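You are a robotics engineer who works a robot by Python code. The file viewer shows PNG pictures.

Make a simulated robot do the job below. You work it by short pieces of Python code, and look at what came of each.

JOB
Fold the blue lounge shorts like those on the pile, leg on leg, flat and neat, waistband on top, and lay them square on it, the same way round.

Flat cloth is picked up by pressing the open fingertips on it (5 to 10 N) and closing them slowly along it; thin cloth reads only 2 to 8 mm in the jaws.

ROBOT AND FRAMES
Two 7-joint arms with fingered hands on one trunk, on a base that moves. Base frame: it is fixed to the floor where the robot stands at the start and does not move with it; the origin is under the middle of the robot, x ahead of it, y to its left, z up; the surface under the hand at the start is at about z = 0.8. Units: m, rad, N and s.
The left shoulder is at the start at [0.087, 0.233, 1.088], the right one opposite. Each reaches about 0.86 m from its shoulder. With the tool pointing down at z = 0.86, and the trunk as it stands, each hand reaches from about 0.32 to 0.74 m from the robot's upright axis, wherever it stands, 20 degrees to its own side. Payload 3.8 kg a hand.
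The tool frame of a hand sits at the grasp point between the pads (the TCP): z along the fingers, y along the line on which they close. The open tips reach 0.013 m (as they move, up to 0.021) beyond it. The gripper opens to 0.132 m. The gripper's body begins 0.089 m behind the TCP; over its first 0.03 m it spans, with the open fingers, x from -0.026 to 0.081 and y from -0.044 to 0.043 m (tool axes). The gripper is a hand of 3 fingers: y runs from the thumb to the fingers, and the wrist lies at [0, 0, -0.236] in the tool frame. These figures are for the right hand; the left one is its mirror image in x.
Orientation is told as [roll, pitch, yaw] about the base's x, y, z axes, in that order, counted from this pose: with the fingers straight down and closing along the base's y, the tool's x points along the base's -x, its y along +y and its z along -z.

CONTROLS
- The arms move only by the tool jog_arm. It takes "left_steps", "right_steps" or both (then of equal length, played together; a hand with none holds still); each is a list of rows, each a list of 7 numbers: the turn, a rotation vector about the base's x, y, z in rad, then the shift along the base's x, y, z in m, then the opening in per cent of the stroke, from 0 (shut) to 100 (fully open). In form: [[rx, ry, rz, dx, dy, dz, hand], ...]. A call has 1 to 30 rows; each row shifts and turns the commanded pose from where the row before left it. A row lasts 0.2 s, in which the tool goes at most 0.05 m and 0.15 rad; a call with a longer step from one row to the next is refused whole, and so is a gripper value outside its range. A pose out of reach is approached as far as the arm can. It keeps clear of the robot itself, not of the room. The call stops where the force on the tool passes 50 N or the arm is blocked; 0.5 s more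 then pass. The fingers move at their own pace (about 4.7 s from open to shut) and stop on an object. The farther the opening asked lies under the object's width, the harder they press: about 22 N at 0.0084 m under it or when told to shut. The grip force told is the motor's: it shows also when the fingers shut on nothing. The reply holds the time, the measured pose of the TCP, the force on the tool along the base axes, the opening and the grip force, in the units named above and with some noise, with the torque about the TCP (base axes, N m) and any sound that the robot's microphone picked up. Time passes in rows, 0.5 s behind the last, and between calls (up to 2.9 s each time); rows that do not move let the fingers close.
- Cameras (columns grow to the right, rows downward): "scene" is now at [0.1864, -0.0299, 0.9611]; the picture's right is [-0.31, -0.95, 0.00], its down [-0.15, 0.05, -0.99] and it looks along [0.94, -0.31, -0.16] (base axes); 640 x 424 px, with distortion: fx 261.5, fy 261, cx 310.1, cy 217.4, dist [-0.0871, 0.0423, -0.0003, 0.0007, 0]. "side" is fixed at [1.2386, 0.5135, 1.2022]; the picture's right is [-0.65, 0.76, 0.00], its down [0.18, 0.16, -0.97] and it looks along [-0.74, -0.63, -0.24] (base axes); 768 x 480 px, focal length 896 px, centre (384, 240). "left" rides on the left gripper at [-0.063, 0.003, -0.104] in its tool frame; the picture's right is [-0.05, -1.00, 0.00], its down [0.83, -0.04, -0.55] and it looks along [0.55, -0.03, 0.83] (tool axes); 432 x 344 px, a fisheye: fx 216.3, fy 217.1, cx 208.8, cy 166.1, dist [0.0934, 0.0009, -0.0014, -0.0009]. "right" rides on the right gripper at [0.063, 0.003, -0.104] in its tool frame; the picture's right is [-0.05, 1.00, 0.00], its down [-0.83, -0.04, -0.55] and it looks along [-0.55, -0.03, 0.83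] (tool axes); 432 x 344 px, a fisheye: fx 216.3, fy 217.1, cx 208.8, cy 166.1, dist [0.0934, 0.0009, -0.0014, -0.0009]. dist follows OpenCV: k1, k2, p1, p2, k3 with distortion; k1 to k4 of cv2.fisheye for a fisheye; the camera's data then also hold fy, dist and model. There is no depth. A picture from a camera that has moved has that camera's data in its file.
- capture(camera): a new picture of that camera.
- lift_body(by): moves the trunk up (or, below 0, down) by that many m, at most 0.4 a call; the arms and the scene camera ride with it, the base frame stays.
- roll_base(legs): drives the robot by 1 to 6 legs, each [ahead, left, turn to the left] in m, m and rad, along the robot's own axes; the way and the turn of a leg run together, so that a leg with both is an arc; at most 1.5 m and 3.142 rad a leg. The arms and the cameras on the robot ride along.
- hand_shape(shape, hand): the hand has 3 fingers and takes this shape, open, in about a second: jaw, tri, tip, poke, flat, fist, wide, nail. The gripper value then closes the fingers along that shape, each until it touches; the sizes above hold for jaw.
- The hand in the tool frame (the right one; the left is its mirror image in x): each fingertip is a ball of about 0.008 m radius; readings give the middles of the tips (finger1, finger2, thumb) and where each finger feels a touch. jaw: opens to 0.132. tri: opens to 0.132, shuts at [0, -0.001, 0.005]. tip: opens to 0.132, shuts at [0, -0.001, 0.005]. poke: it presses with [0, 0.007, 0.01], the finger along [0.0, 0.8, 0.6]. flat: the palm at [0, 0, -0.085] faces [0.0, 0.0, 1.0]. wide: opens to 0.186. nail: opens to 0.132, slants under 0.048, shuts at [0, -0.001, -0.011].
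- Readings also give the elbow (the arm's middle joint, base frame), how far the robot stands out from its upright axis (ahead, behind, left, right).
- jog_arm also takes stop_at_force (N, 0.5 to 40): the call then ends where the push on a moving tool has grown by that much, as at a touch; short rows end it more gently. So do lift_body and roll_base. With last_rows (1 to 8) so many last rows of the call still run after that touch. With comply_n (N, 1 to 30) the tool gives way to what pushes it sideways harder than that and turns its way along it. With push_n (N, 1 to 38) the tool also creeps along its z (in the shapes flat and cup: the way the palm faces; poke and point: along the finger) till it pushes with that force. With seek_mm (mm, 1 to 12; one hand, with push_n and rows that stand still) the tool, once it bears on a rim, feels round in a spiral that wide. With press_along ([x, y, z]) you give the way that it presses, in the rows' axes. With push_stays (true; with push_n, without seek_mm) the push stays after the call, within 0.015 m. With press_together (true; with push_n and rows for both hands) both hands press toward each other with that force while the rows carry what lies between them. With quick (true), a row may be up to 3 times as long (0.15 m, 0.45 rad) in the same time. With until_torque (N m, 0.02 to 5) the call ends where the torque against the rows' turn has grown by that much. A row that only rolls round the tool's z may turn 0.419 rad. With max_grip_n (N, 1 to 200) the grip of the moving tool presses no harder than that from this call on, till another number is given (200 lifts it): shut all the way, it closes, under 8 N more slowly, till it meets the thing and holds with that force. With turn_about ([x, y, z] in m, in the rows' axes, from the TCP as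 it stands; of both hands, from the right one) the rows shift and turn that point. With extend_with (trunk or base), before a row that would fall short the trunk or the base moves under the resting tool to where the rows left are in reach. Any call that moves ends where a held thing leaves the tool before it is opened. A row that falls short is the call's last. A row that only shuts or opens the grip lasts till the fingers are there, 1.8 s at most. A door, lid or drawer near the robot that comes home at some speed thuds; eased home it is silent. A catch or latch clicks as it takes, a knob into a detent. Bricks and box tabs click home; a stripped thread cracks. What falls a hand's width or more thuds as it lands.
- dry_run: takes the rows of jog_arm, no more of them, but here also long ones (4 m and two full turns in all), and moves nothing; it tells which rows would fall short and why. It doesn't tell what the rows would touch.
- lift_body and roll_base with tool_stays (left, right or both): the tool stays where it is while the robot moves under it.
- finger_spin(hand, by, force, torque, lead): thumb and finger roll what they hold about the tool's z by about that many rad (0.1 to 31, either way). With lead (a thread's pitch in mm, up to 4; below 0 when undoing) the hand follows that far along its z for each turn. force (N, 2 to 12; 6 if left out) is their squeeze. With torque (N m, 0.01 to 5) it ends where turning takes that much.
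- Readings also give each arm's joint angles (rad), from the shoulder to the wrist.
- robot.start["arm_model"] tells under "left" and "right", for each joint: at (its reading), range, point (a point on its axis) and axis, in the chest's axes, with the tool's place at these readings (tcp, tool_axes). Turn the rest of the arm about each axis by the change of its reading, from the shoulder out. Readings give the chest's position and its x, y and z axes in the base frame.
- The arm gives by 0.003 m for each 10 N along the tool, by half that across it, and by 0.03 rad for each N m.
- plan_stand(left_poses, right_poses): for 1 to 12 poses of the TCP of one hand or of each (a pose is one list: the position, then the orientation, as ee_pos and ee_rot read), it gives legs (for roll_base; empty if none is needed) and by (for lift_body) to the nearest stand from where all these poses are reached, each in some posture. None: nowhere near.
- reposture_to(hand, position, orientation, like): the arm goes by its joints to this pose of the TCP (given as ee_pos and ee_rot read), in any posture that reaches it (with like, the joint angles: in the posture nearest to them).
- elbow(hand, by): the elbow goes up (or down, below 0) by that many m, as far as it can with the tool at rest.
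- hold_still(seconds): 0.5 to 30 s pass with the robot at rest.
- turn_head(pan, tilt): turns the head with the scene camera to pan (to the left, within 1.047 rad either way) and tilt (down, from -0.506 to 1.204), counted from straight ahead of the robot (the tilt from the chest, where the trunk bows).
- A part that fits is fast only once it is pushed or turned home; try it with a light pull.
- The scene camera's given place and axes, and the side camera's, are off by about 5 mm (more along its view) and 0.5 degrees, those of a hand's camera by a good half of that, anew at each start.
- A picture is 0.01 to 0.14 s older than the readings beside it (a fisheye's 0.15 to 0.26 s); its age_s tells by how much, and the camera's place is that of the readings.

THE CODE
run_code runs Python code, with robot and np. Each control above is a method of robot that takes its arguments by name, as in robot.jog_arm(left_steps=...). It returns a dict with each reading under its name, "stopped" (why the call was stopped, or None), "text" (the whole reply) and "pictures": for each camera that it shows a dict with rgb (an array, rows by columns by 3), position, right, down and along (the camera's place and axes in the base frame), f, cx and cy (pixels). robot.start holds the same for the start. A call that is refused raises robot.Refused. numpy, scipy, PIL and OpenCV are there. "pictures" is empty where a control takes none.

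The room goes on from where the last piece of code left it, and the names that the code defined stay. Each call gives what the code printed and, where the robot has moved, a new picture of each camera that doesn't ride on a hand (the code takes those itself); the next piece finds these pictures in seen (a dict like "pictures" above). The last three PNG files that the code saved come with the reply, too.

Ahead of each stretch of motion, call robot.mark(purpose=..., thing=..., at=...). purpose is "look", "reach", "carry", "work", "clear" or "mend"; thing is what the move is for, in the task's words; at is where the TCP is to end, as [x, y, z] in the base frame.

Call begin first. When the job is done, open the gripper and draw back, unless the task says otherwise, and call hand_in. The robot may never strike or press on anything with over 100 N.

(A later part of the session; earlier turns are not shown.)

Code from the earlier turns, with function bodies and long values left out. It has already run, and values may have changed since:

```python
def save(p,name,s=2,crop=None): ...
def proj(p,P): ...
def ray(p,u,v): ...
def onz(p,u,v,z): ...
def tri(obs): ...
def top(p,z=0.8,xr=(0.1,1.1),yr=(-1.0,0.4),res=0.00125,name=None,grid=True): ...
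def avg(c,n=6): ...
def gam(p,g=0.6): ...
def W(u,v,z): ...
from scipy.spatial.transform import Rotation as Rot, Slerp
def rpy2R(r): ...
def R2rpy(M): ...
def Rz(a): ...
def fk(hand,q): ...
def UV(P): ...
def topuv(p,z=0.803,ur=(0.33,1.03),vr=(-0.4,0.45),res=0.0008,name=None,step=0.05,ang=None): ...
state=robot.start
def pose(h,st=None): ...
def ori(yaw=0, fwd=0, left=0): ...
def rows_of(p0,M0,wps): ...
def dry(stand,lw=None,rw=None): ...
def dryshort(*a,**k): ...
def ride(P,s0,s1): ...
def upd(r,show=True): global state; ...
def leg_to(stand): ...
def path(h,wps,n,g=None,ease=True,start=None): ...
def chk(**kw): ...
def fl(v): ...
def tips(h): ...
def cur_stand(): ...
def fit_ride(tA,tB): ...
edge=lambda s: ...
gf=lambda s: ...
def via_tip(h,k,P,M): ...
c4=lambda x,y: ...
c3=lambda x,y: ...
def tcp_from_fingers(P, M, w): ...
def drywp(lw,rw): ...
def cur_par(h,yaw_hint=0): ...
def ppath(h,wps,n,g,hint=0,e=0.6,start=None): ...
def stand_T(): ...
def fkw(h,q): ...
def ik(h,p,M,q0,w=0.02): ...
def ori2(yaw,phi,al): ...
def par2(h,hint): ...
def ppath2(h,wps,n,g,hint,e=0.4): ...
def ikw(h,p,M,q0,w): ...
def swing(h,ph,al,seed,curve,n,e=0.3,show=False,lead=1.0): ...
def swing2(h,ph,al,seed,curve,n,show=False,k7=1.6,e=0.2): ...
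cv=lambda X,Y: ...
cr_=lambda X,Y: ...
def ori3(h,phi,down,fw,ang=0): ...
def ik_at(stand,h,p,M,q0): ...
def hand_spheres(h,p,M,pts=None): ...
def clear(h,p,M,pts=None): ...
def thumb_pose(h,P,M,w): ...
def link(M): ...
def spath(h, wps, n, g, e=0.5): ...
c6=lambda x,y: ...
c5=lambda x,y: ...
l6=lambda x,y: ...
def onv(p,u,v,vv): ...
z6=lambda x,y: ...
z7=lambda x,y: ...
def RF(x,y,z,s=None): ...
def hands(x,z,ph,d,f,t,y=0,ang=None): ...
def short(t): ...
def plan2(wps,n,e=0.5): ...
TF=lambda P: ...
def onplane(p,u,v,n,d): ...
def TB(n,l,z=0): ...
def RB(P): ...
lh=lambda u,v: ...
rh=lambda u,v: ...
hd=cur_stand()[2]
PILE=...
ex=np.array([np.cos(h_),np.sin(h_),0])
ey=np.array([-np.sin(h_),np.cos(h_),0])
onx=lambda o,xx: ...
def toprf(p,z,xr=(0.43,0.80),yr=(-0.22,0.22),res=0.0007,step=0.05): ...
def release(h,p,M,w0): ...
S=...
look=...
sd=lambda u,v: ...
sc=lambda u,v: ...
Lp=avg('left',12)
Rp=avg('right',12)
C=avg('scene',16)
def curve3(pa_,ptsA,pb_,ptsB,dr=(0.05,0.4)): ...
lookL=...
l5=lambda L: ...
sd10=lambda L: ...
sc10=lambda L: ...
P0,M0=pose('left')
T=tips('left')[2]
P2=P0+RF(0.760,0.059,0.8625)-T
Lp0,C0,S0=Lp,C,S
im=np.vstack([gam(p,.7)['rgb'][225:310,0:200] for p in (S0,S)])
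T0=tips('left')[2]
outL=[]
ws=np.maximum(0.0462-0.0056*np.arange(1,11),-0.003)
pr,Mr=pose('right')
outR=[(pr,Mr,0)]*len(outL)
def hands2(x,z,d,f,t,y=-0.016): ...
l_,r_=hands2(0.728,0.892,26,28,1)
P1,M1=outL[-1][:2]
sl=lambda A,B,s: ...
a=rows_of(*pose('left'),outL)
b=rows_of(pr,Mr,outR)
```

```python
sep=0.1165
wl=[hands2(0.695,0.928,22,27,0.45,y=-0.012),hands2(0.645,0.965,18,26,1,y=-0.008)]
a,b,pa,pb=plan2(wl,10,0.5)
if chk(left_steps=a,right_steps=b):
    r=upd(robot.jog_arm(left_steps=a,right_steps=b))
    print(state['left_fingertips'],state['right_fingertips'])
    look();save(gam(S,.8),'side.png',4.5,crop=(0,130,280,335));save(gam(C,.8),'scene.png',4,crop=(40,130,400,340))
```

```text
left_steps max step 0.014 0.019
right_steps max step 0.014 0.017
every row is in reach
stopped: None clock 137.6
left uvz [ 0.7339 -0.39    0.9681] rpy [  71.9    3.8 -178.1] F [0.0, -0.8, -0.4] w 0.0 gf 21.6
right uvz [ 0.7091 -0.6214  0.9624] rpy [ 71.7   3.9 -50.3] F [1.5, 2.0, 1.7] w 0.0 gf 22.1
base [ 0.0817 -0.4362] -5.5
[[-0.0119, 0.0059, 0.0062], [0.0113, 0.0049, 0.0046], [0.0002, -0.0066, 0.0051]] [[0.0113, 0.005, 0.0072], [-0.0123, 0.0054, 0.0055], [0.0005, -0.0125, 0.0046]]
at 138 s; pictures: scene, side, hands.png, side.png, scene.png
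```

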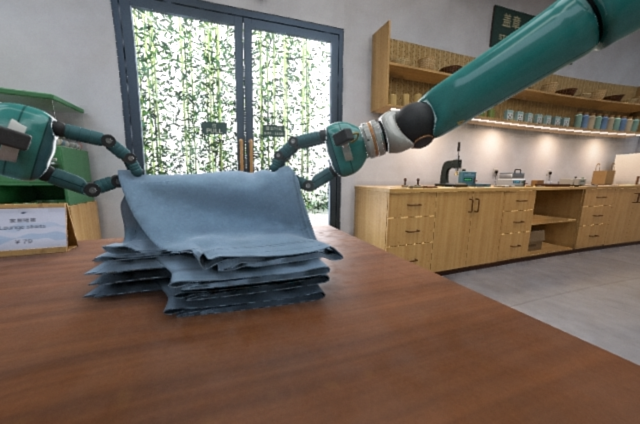

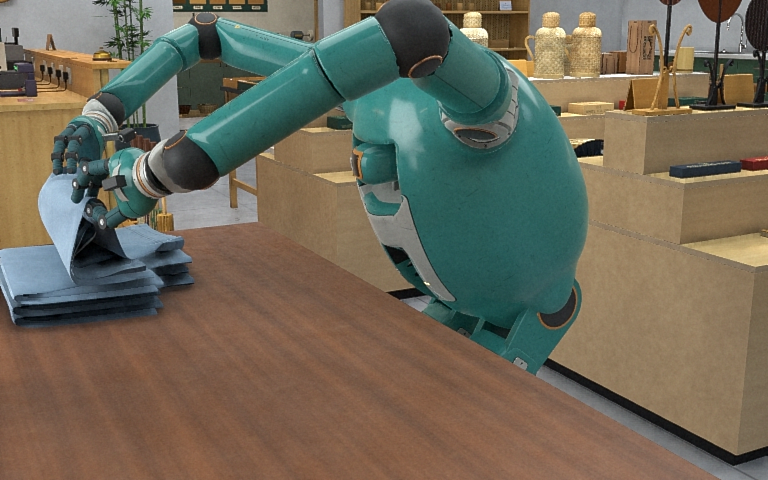

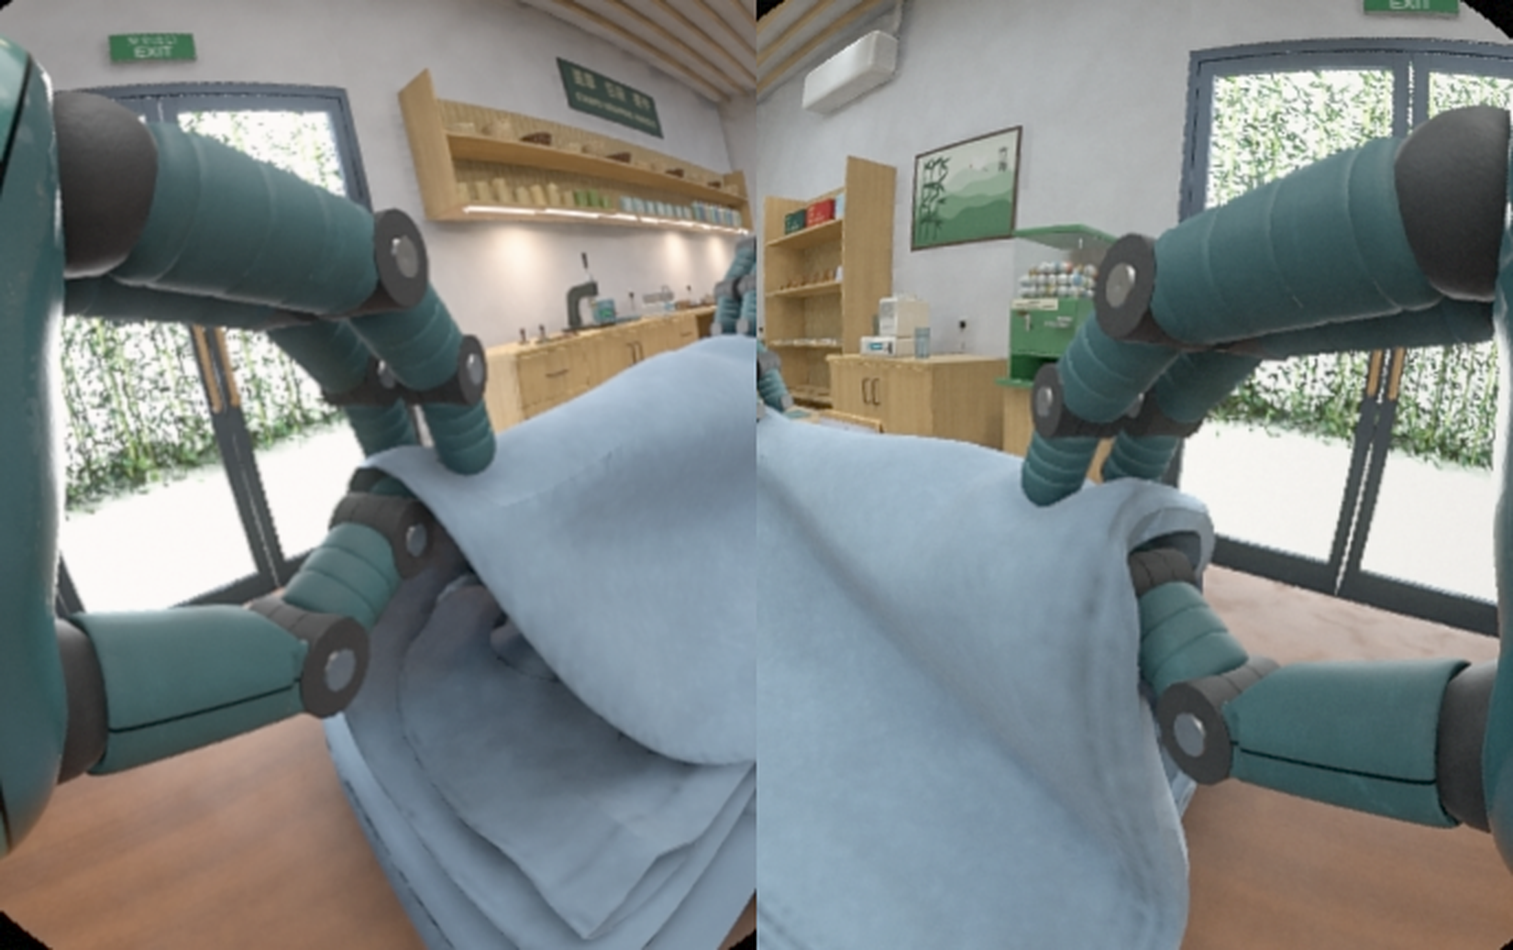

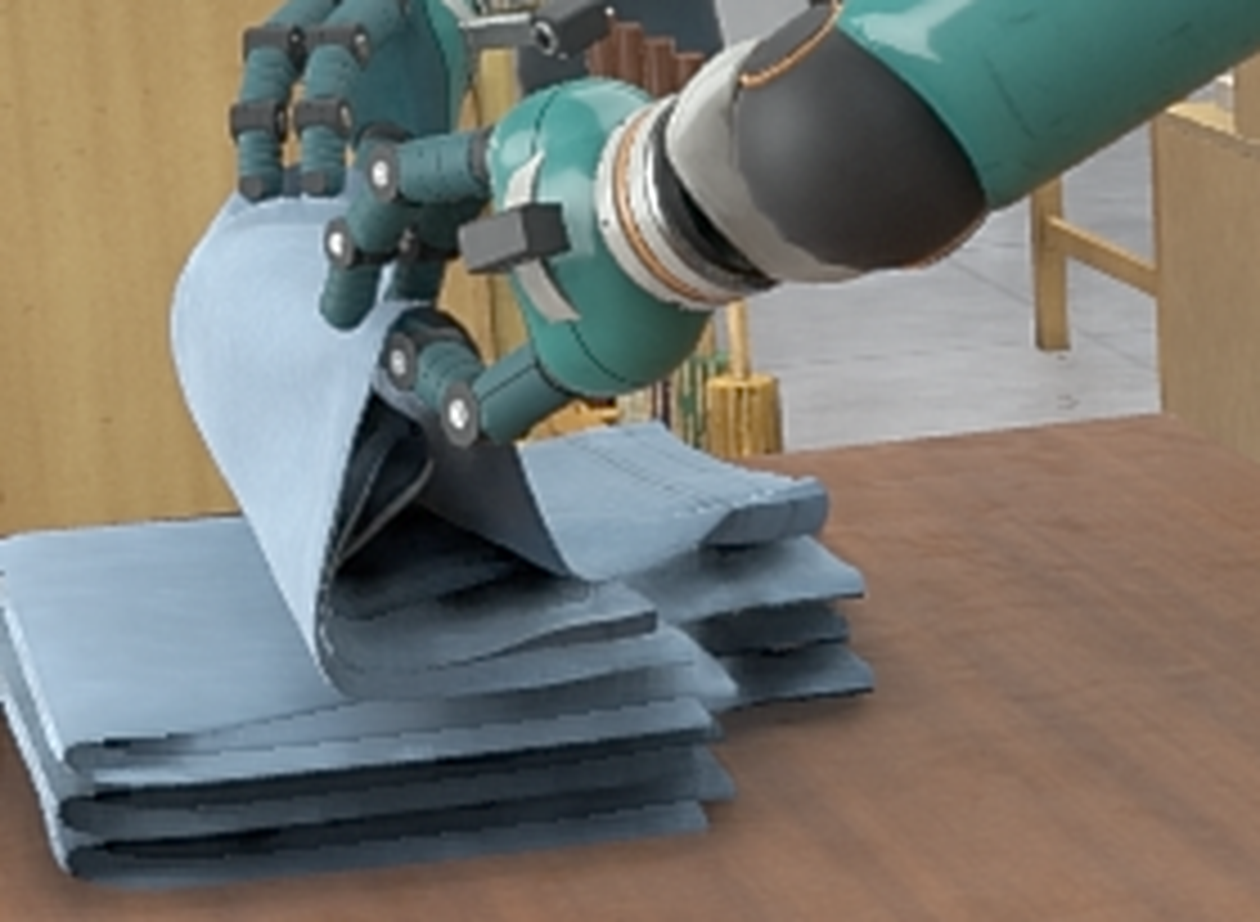

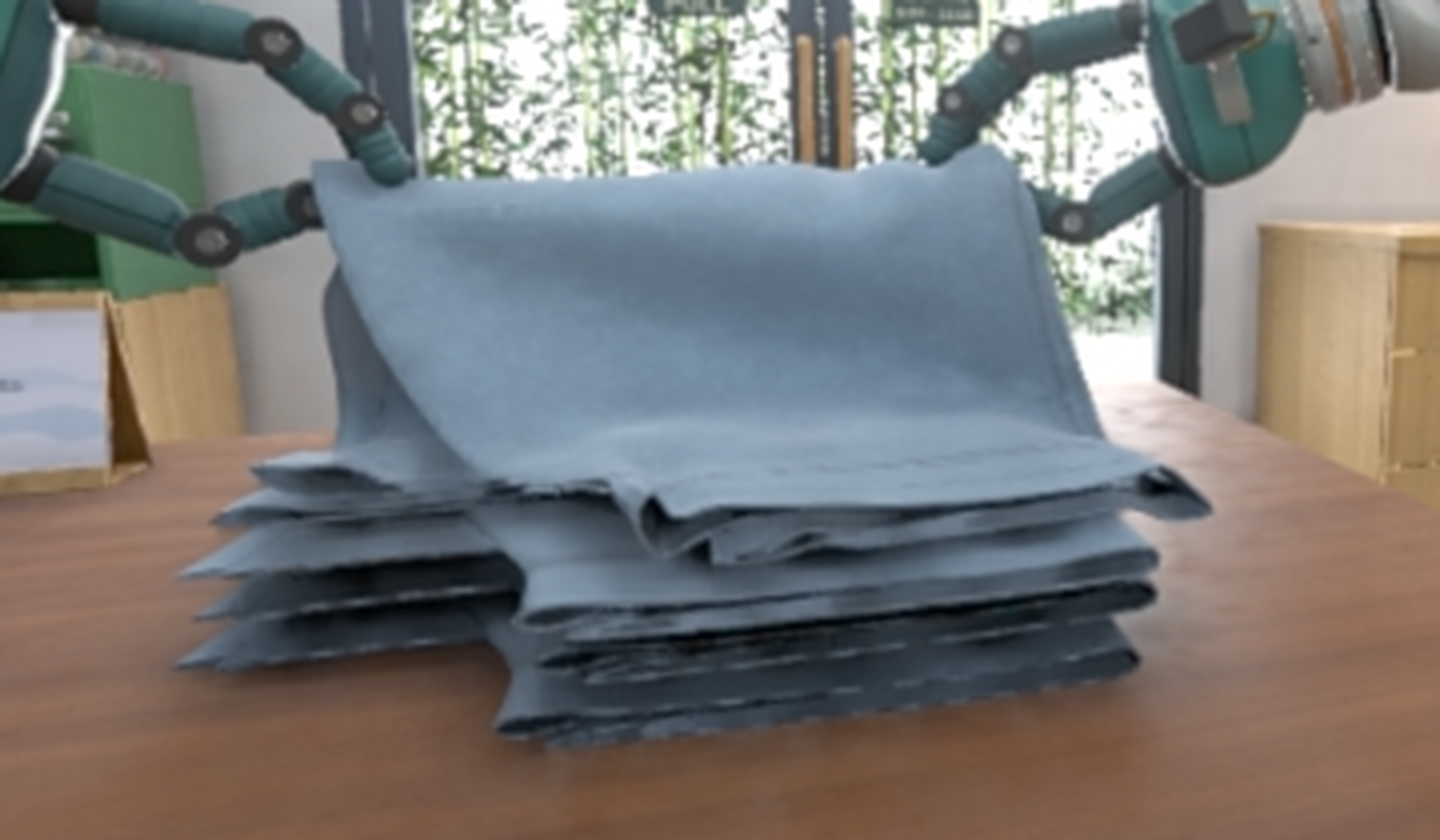

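```python
wl=[hands2(0.700,0.930,22,27,0.5,y=-0.006),hands2(0.733,0.897,25,28,0.85,y=-0.006),hands2(0.745,0.879,27,28,1,y=-0.006)]
a,b,pa,pb=plan2(wl,11,0.5)
if chk(left_steps=a,right_steps=b):
    r=upd(robot.jog_arm(left_steps=a,right_steps=b))
    look()
```

```text
left_steps max step 0.015 0.017
right_steps max step 0.015 0.017
every row is in reach
stopped: None clock 140.7
left uvz [ 0.8342 -0.3969  0.8822] rpy [  63.3    3.3 -176.6] F [-0.7, -0.9, 0.1] w 0.0 gf 22.2
right uvz [ 0.8082 -0.6288  0.8761] rpy [ 63.2   3.6 -52.8] F [0.6, 1.5, 2.1] w 0.0 gf 21.6
base [ 0.0816 -0.4361] -5.5
at 141 s; pictures: scene, side, side.png, scene.png, hands.png
```

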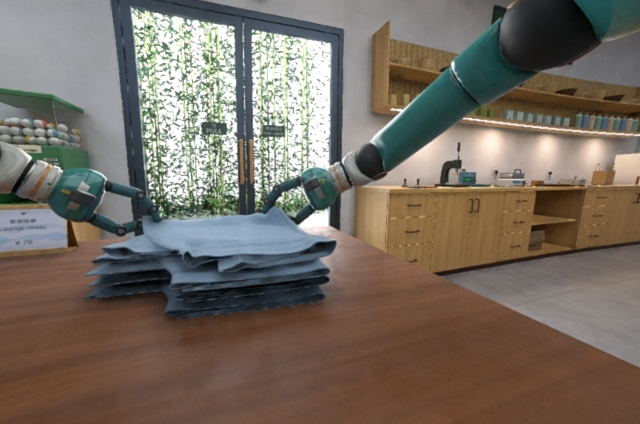

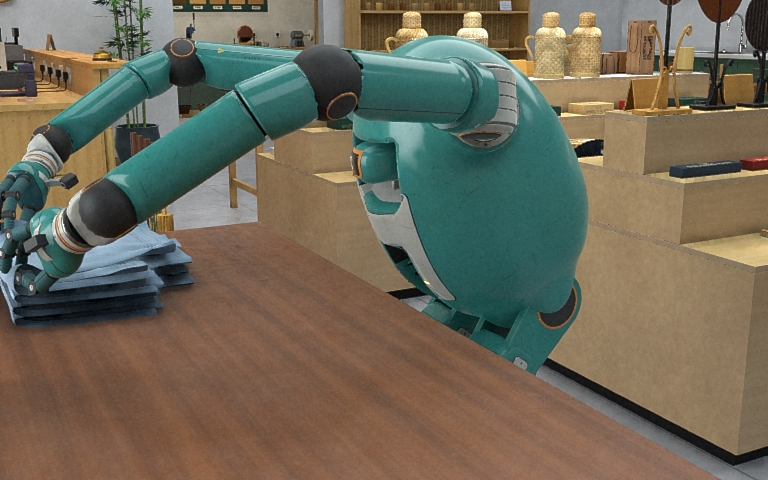

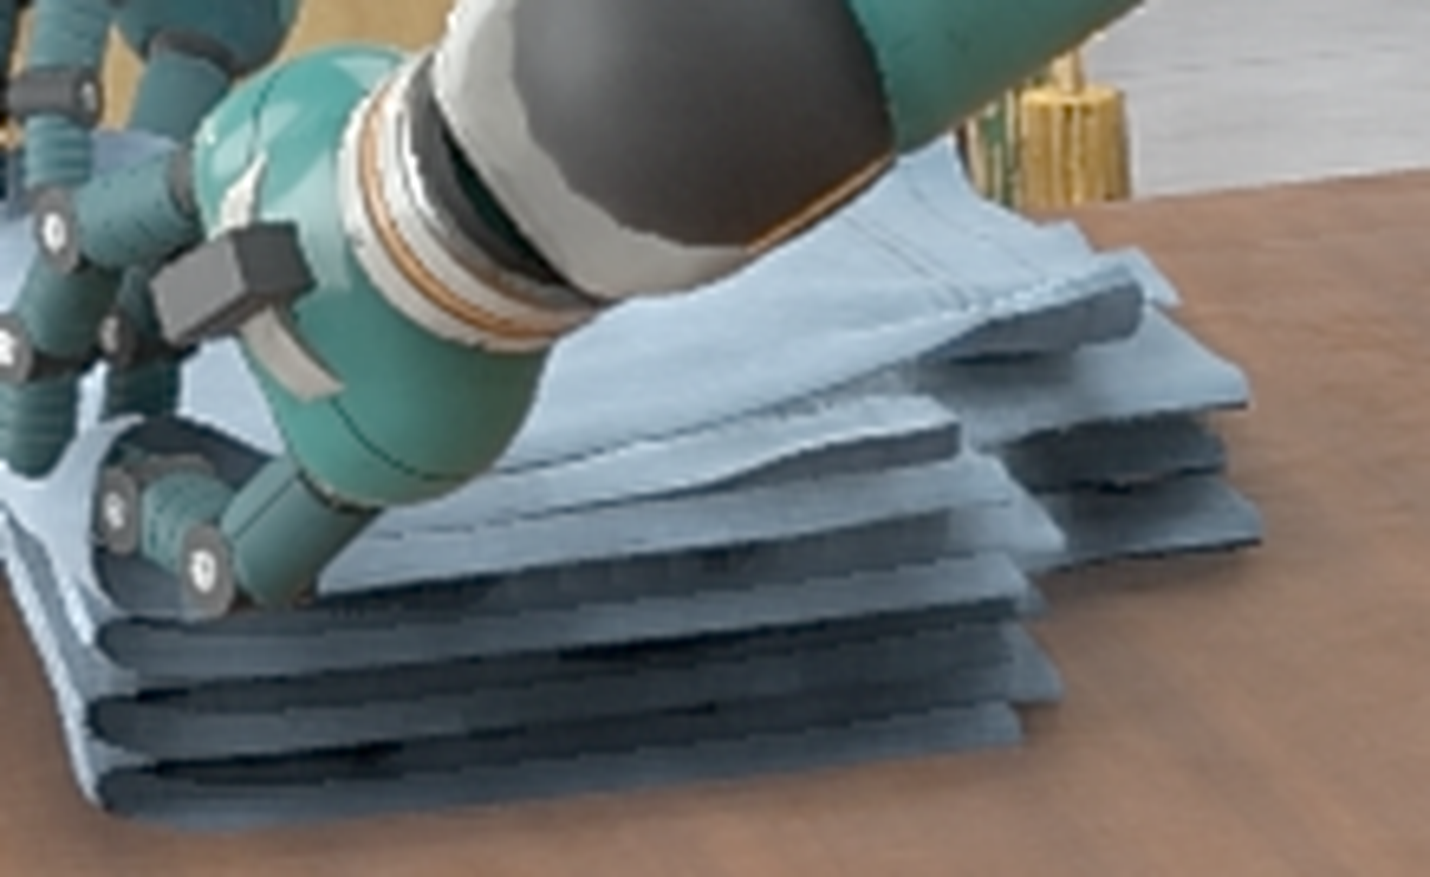

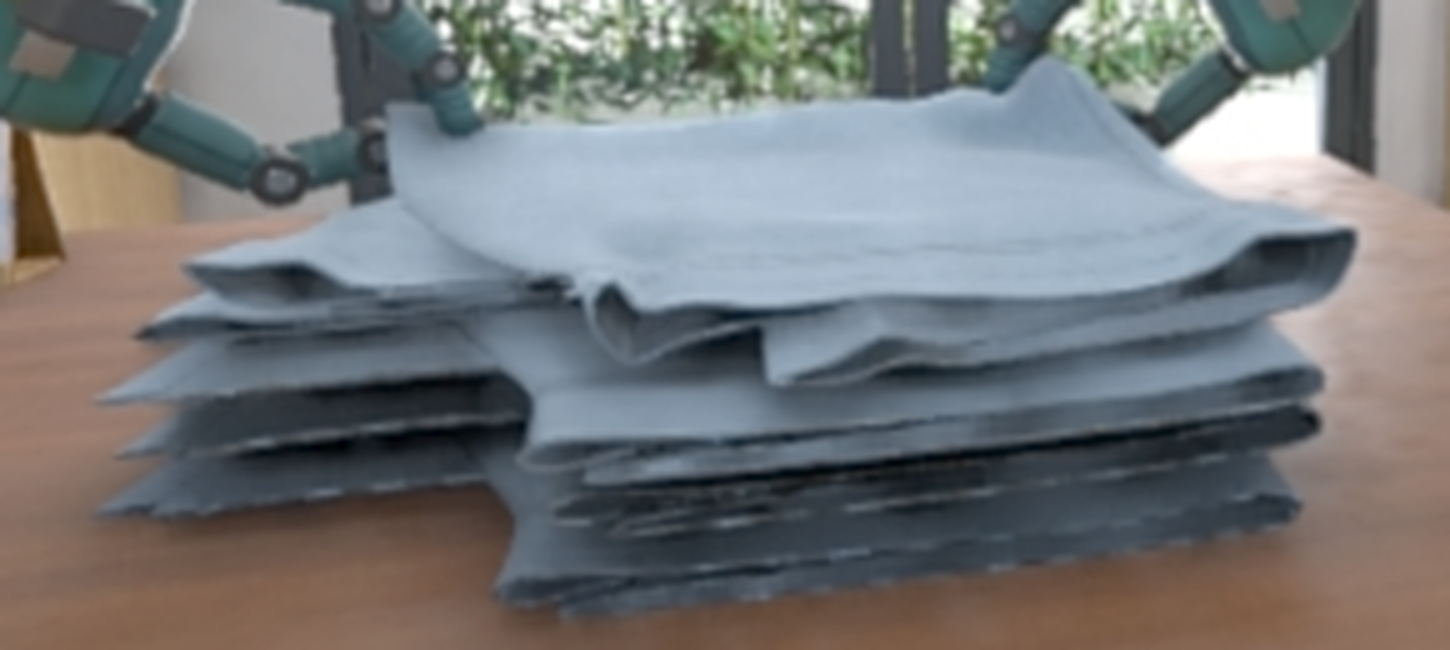

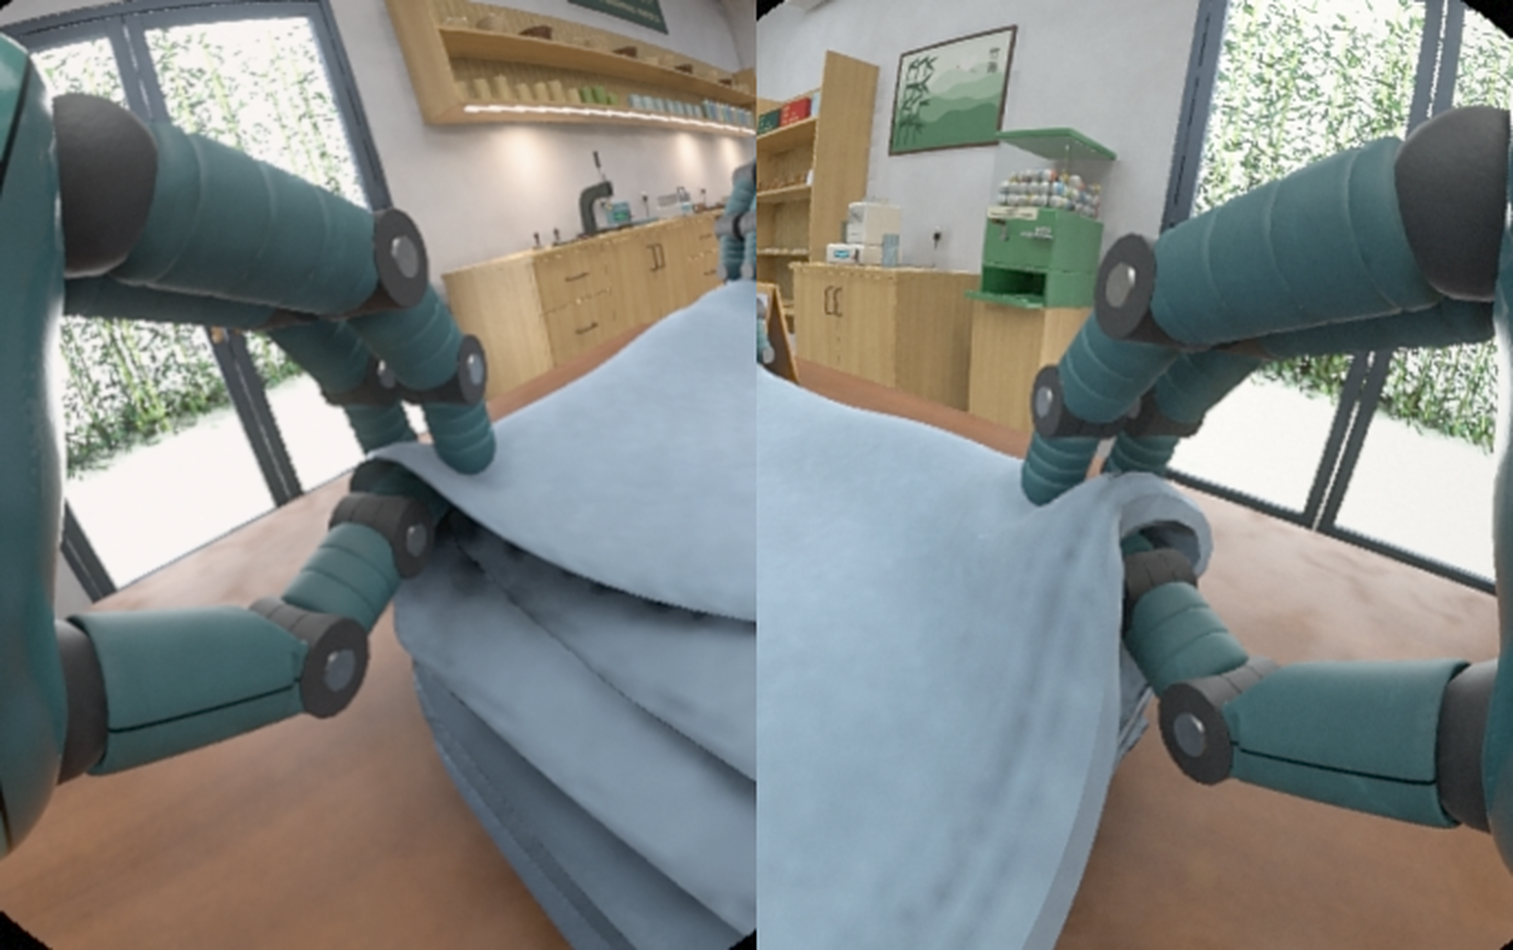

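```python
sd=lambda u,v:(S,u/6.5-.42,200+v/6.5-.42);sc=lambda u,v:(C,65+u/5-.4,195+v/5-.4)
def meas(L):
    for name,obs in L:
        X,e=tri(obs);print(name,RB(X),[tuple(q) for q in e])
meas([('pile waist L',[sd(1250,400),sc(522,458)]),('pile hem',[sd(1062,548),sc(97,402)]),('outer waist L',[sd(1130,270),sc(608,285)]),('outer waist L tip',[sd(1130,335),sc(632,360)]),('inner waist L',[sd(1180,303),sc(772,385)]),('waist R',[sd(950,140),sc(1352,232)]),('inner hem',[sd(958,425),sc(187,263)]),('outer hem',[sd(1005,503),sc(135,335)])])
print(PILE);print([RB(pose(h)[0]) for h in ('left','right')])
im=np.hstack([toprf(gam(p,.8),0.855,(0.43,0.84),(-0.26,0.22)) for p in (S,C)]);im2=np.hstack([toprf(gam(p,.8),0.855,(0.43,0.84),(-0.26,0.22)) for p in (Lp,Rp)])
save(np.vstack([im,im2]),'top.png',1.1)
```

```text
pile waist L [0.4896 0.0388 0.8375] [(np.float64(-1.0), np.float64(-1.5)), (np.float64(-0.9), np.float64(2.5))]
pile hem [0.5591 0.1501 0.8381] [(np.float64(-0.5), np.float64(-0.6)), (np.float64(-0.4), np.float64(0.9))]
outer waist L [0.5124 0.021  0.869 ] [(np.float64(-0.9), np.float64(-2.0)), (np.float64(-0.8), np.float64(2.8))]
outer waist L tip [0.5121 0.0168 0.8509] [(np.float64(-0.8), np.float64(-1.4)), (np.float64(-0.6), np.float64(2.0))]
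inner waist L [ 0.4918 -0.0162  0.8489] [(np.float64(-0.7), np.float64(-1.2)), (np.float64(-0.5), np.float64(1.9))]
waist R [ 0.5153 -0.1713  0.8646] [(np.float64(-0.9), np.float64(-2.9)), (np.float64(-0.7), np.float64(3.8))]
inner hem [0.5773 0.135  0.8662] [(np.float64(-1.0), np.float64(-1.9)), (np.float64(-0.9), np.float64(2.2))]
outer hem [0.5705 0.1459 0.85  ] [(np.float64(-1.0), np.float64(-1.6)), (np.float64(-0.9), np.float64(2.0))]
{'wL': array([0.4888, 0.0375, 0.842 ]), 'wR': array([ 0.4865, -0.1527,  0.842 ]), 'hem': array([0.5576, 0.1486, 0.842 ]), 'fL': array([0.7486, 0.1172, 0.842 ]), 'fR': array([ 0.7476, -0.154 ,  0.842 ])}
[array([0.7454, 0.1108, 0.8822]), array([ 0.7416, -0.1224,  0.8761])]
at 141 s; pictures: top.png
```

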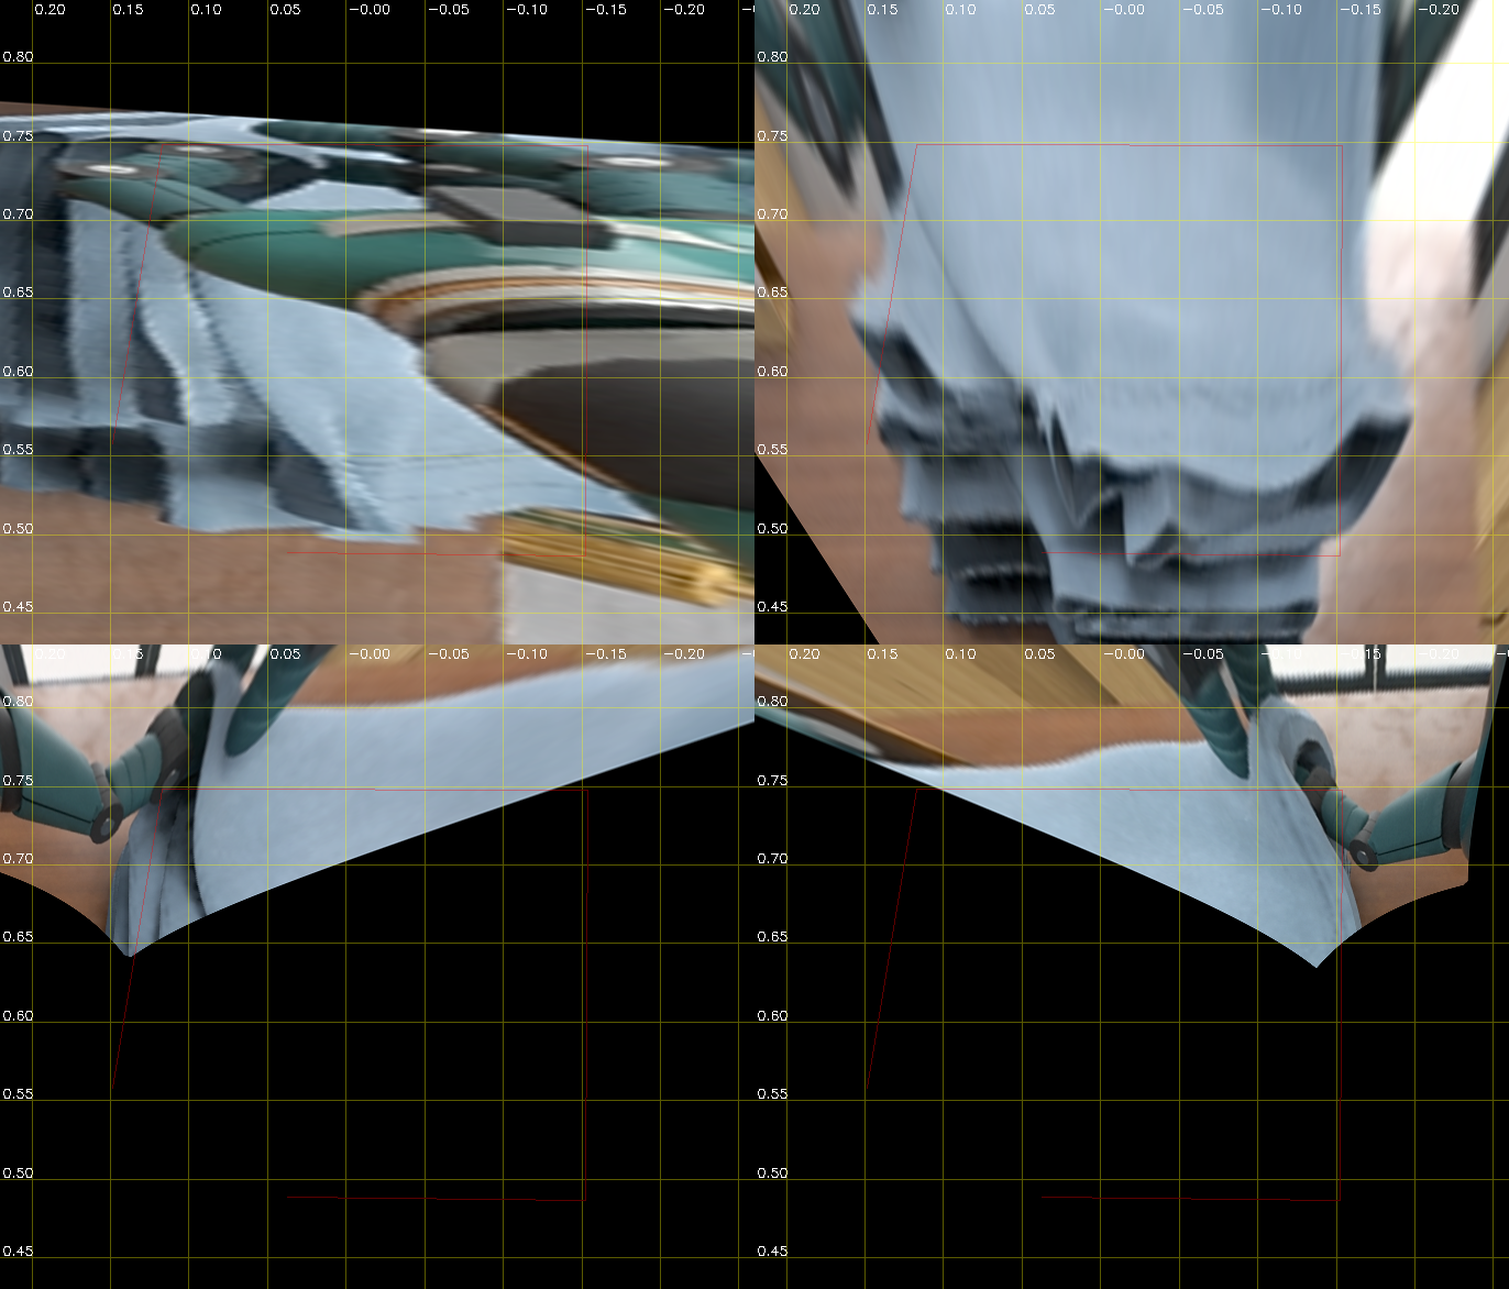

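```python
def hands3(x,y,z,rot,d,f,t):
    c=RF(x,y,z);e=Rz(np.radians(rot))@ey
    return (c+sep*e+[0,0,.003],ori3('left',184,d,f,hd+rot+1),t),(c-sep*e-[0,0,.003],ori3('right',176,d,f,hd+rot+1),t)
wl=[hands3(0.722,0.036,0.884,-2.5,28,28,1)]
a,b,pa,pb=plan2(wl,9,0.6)
if chk(left_steps=a,right_steps=b):
    r=upd(robot.jog_arm(left_steps=a,right_steps=b))
    look()
```

```text
left_steps max step 0.007 0.005
right_steps max step 0.007 0.005
every row is in reach
stopped: None clock 142.9
left uvz [ 0.8205 -0.3546  0.8873] rpy [  61.6    3.6 -178.2] F [-1.0, -1.6, -0.2] w 0.0 gf 21.9
right uvz [ 0.788  -0.5849  0.8815] rpy [ 61.8   3.1 -54.4] F [1.2, 1.3, 2.3] w 0.0 gf 21.9
base [ 0.0817 -0.4362] -5.5
at 145 s; pictures: scene, side, side.png, scene.png, hands.png
```

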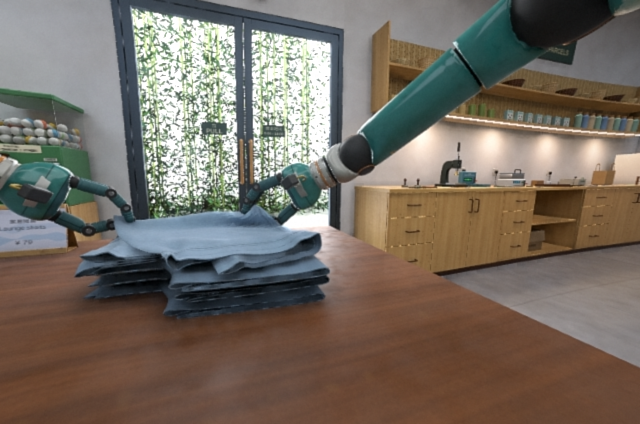

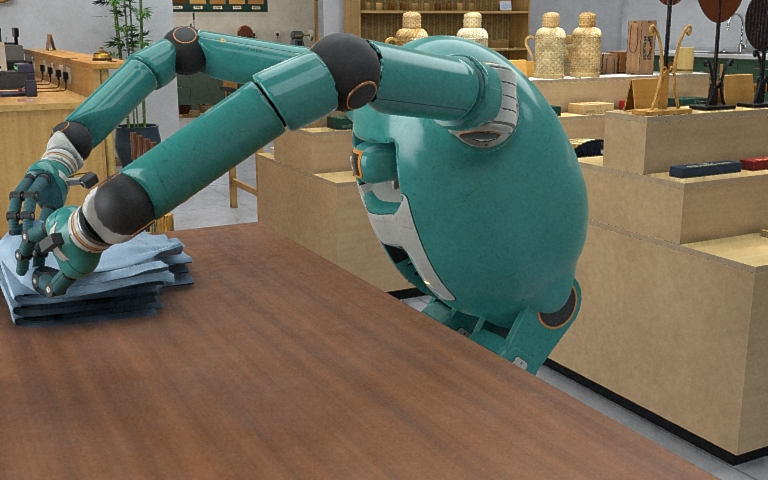

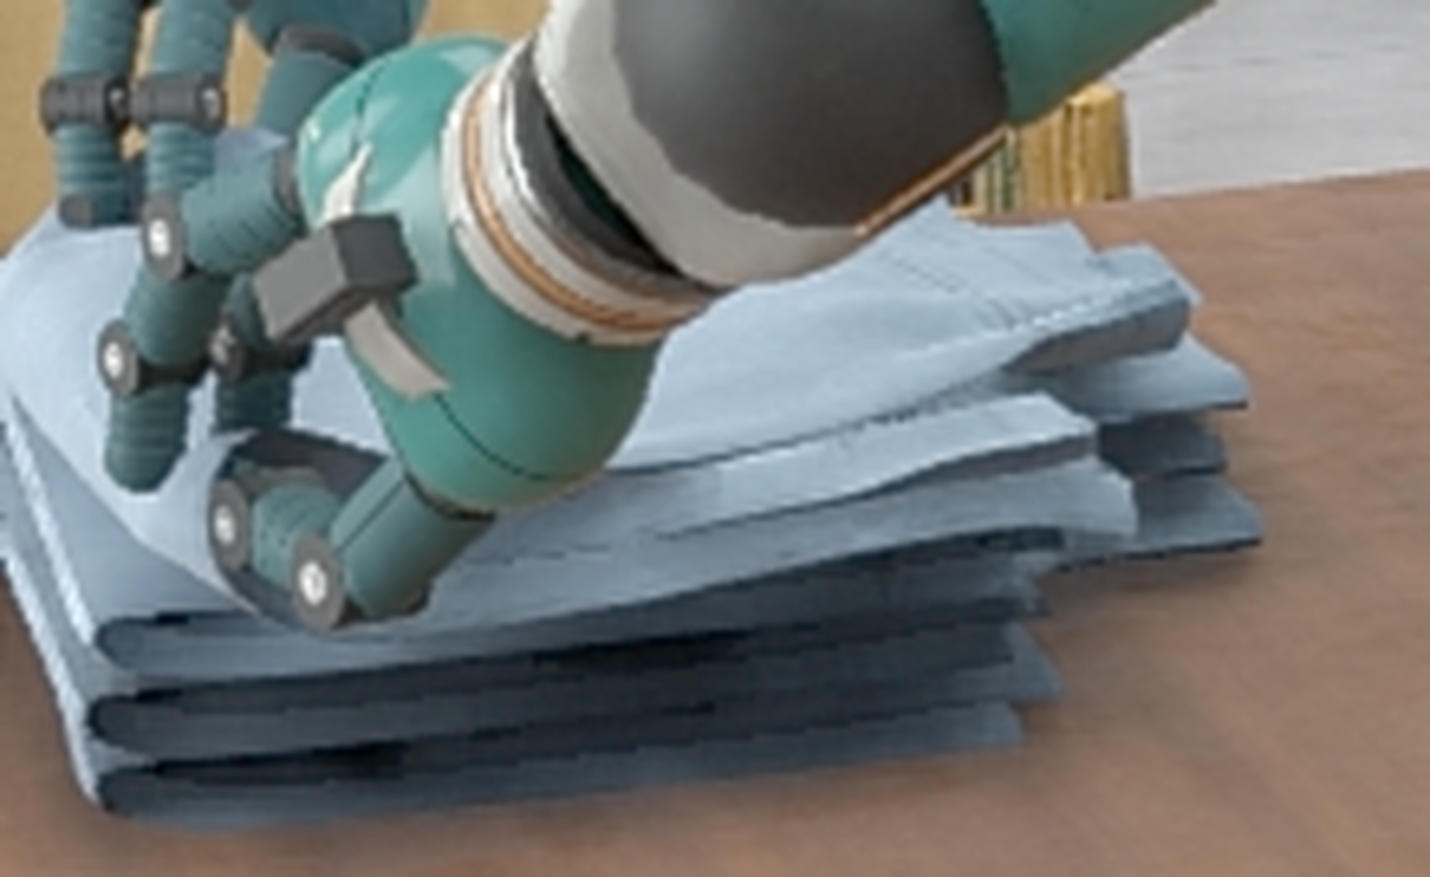

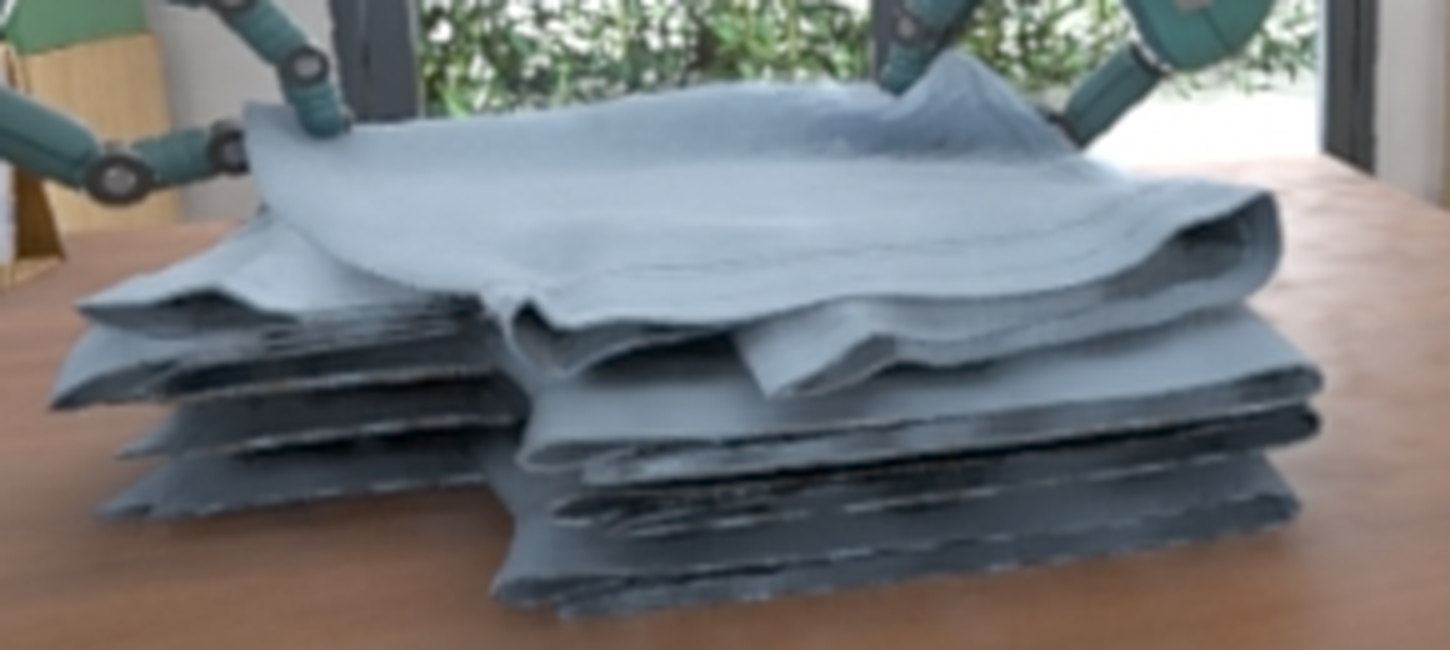

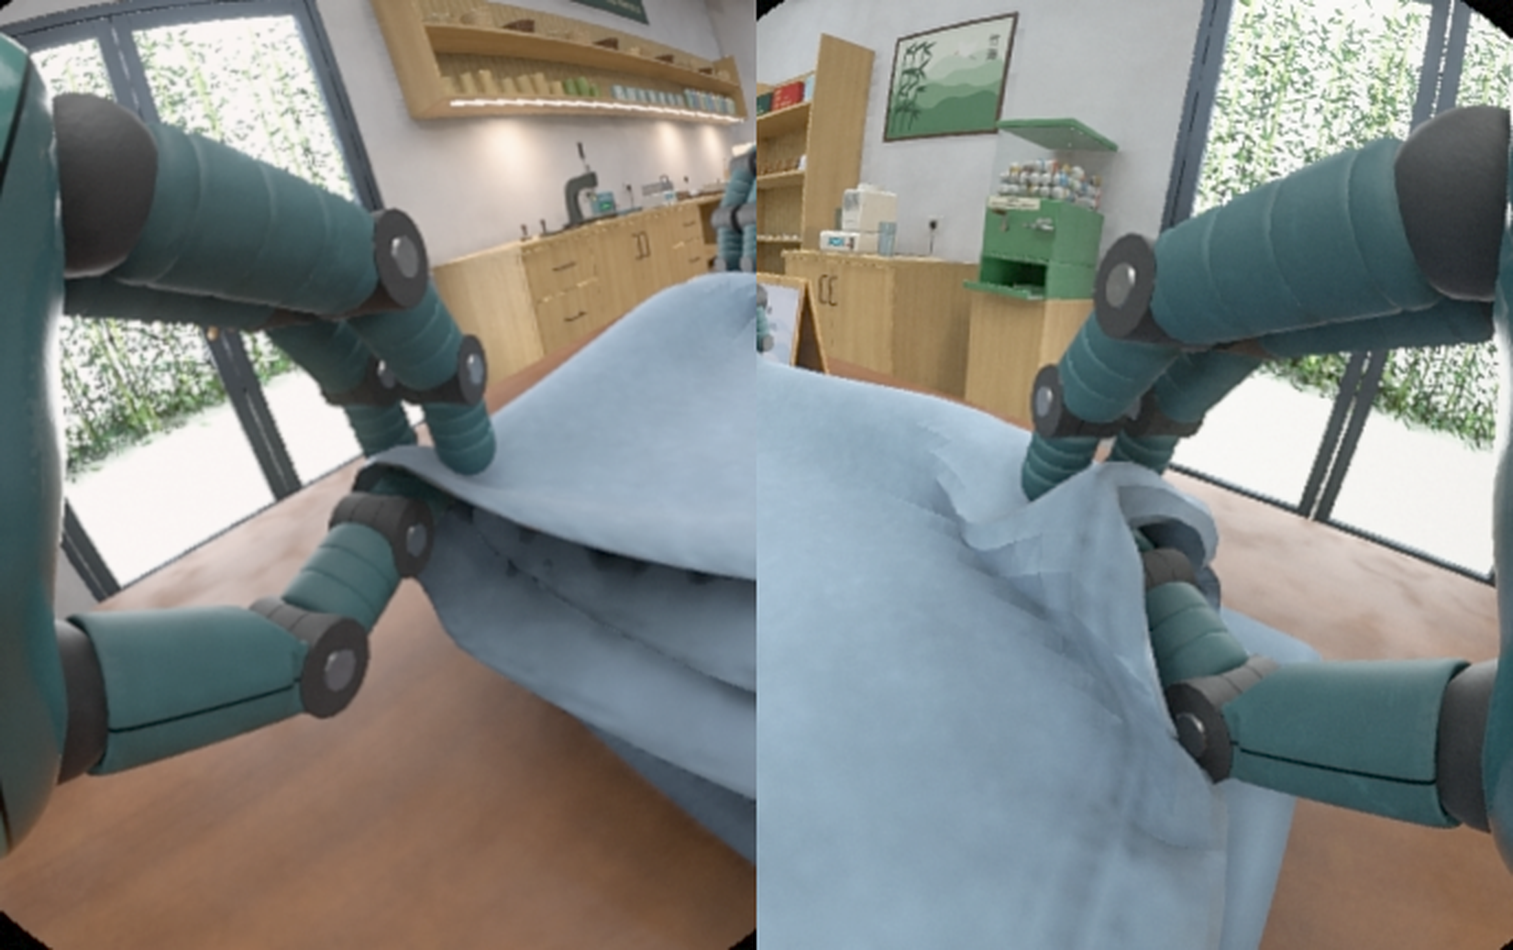

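```python
wl=[hands3(0.730,-0.016,0.881,-1.5,28,28,1)]
a,b,pa,pb=plan2(wl,9,0.6)
if chk(left_steps=a,right_steps=b):
    r=upd(robot.jog_arm(left_steps=a,right_steps=b))
    look()
```

```text
left_steps max step 0.007 0.002
right_steps max step 0.008 0.003
every row is in reach
stopped: None clock 146.8
left uvz [ 0.8207 -0.4055  0.8839] rpy [  61.6    3.5 -177.7] F [0.4, 0.0, 0.4] w 0.0 gf 22.7
right uvz [ 0.7925 -0.6369  0.878 ] rpy [ 61.7   3.7 -53.4] F [1.3, 2.5, 1.7] w 0.0 gf 21.6
base [ 0.0816 -0.4361] -5.5
at 147 s; pictures: scene, side, side.png, scene.png, hands.png
```

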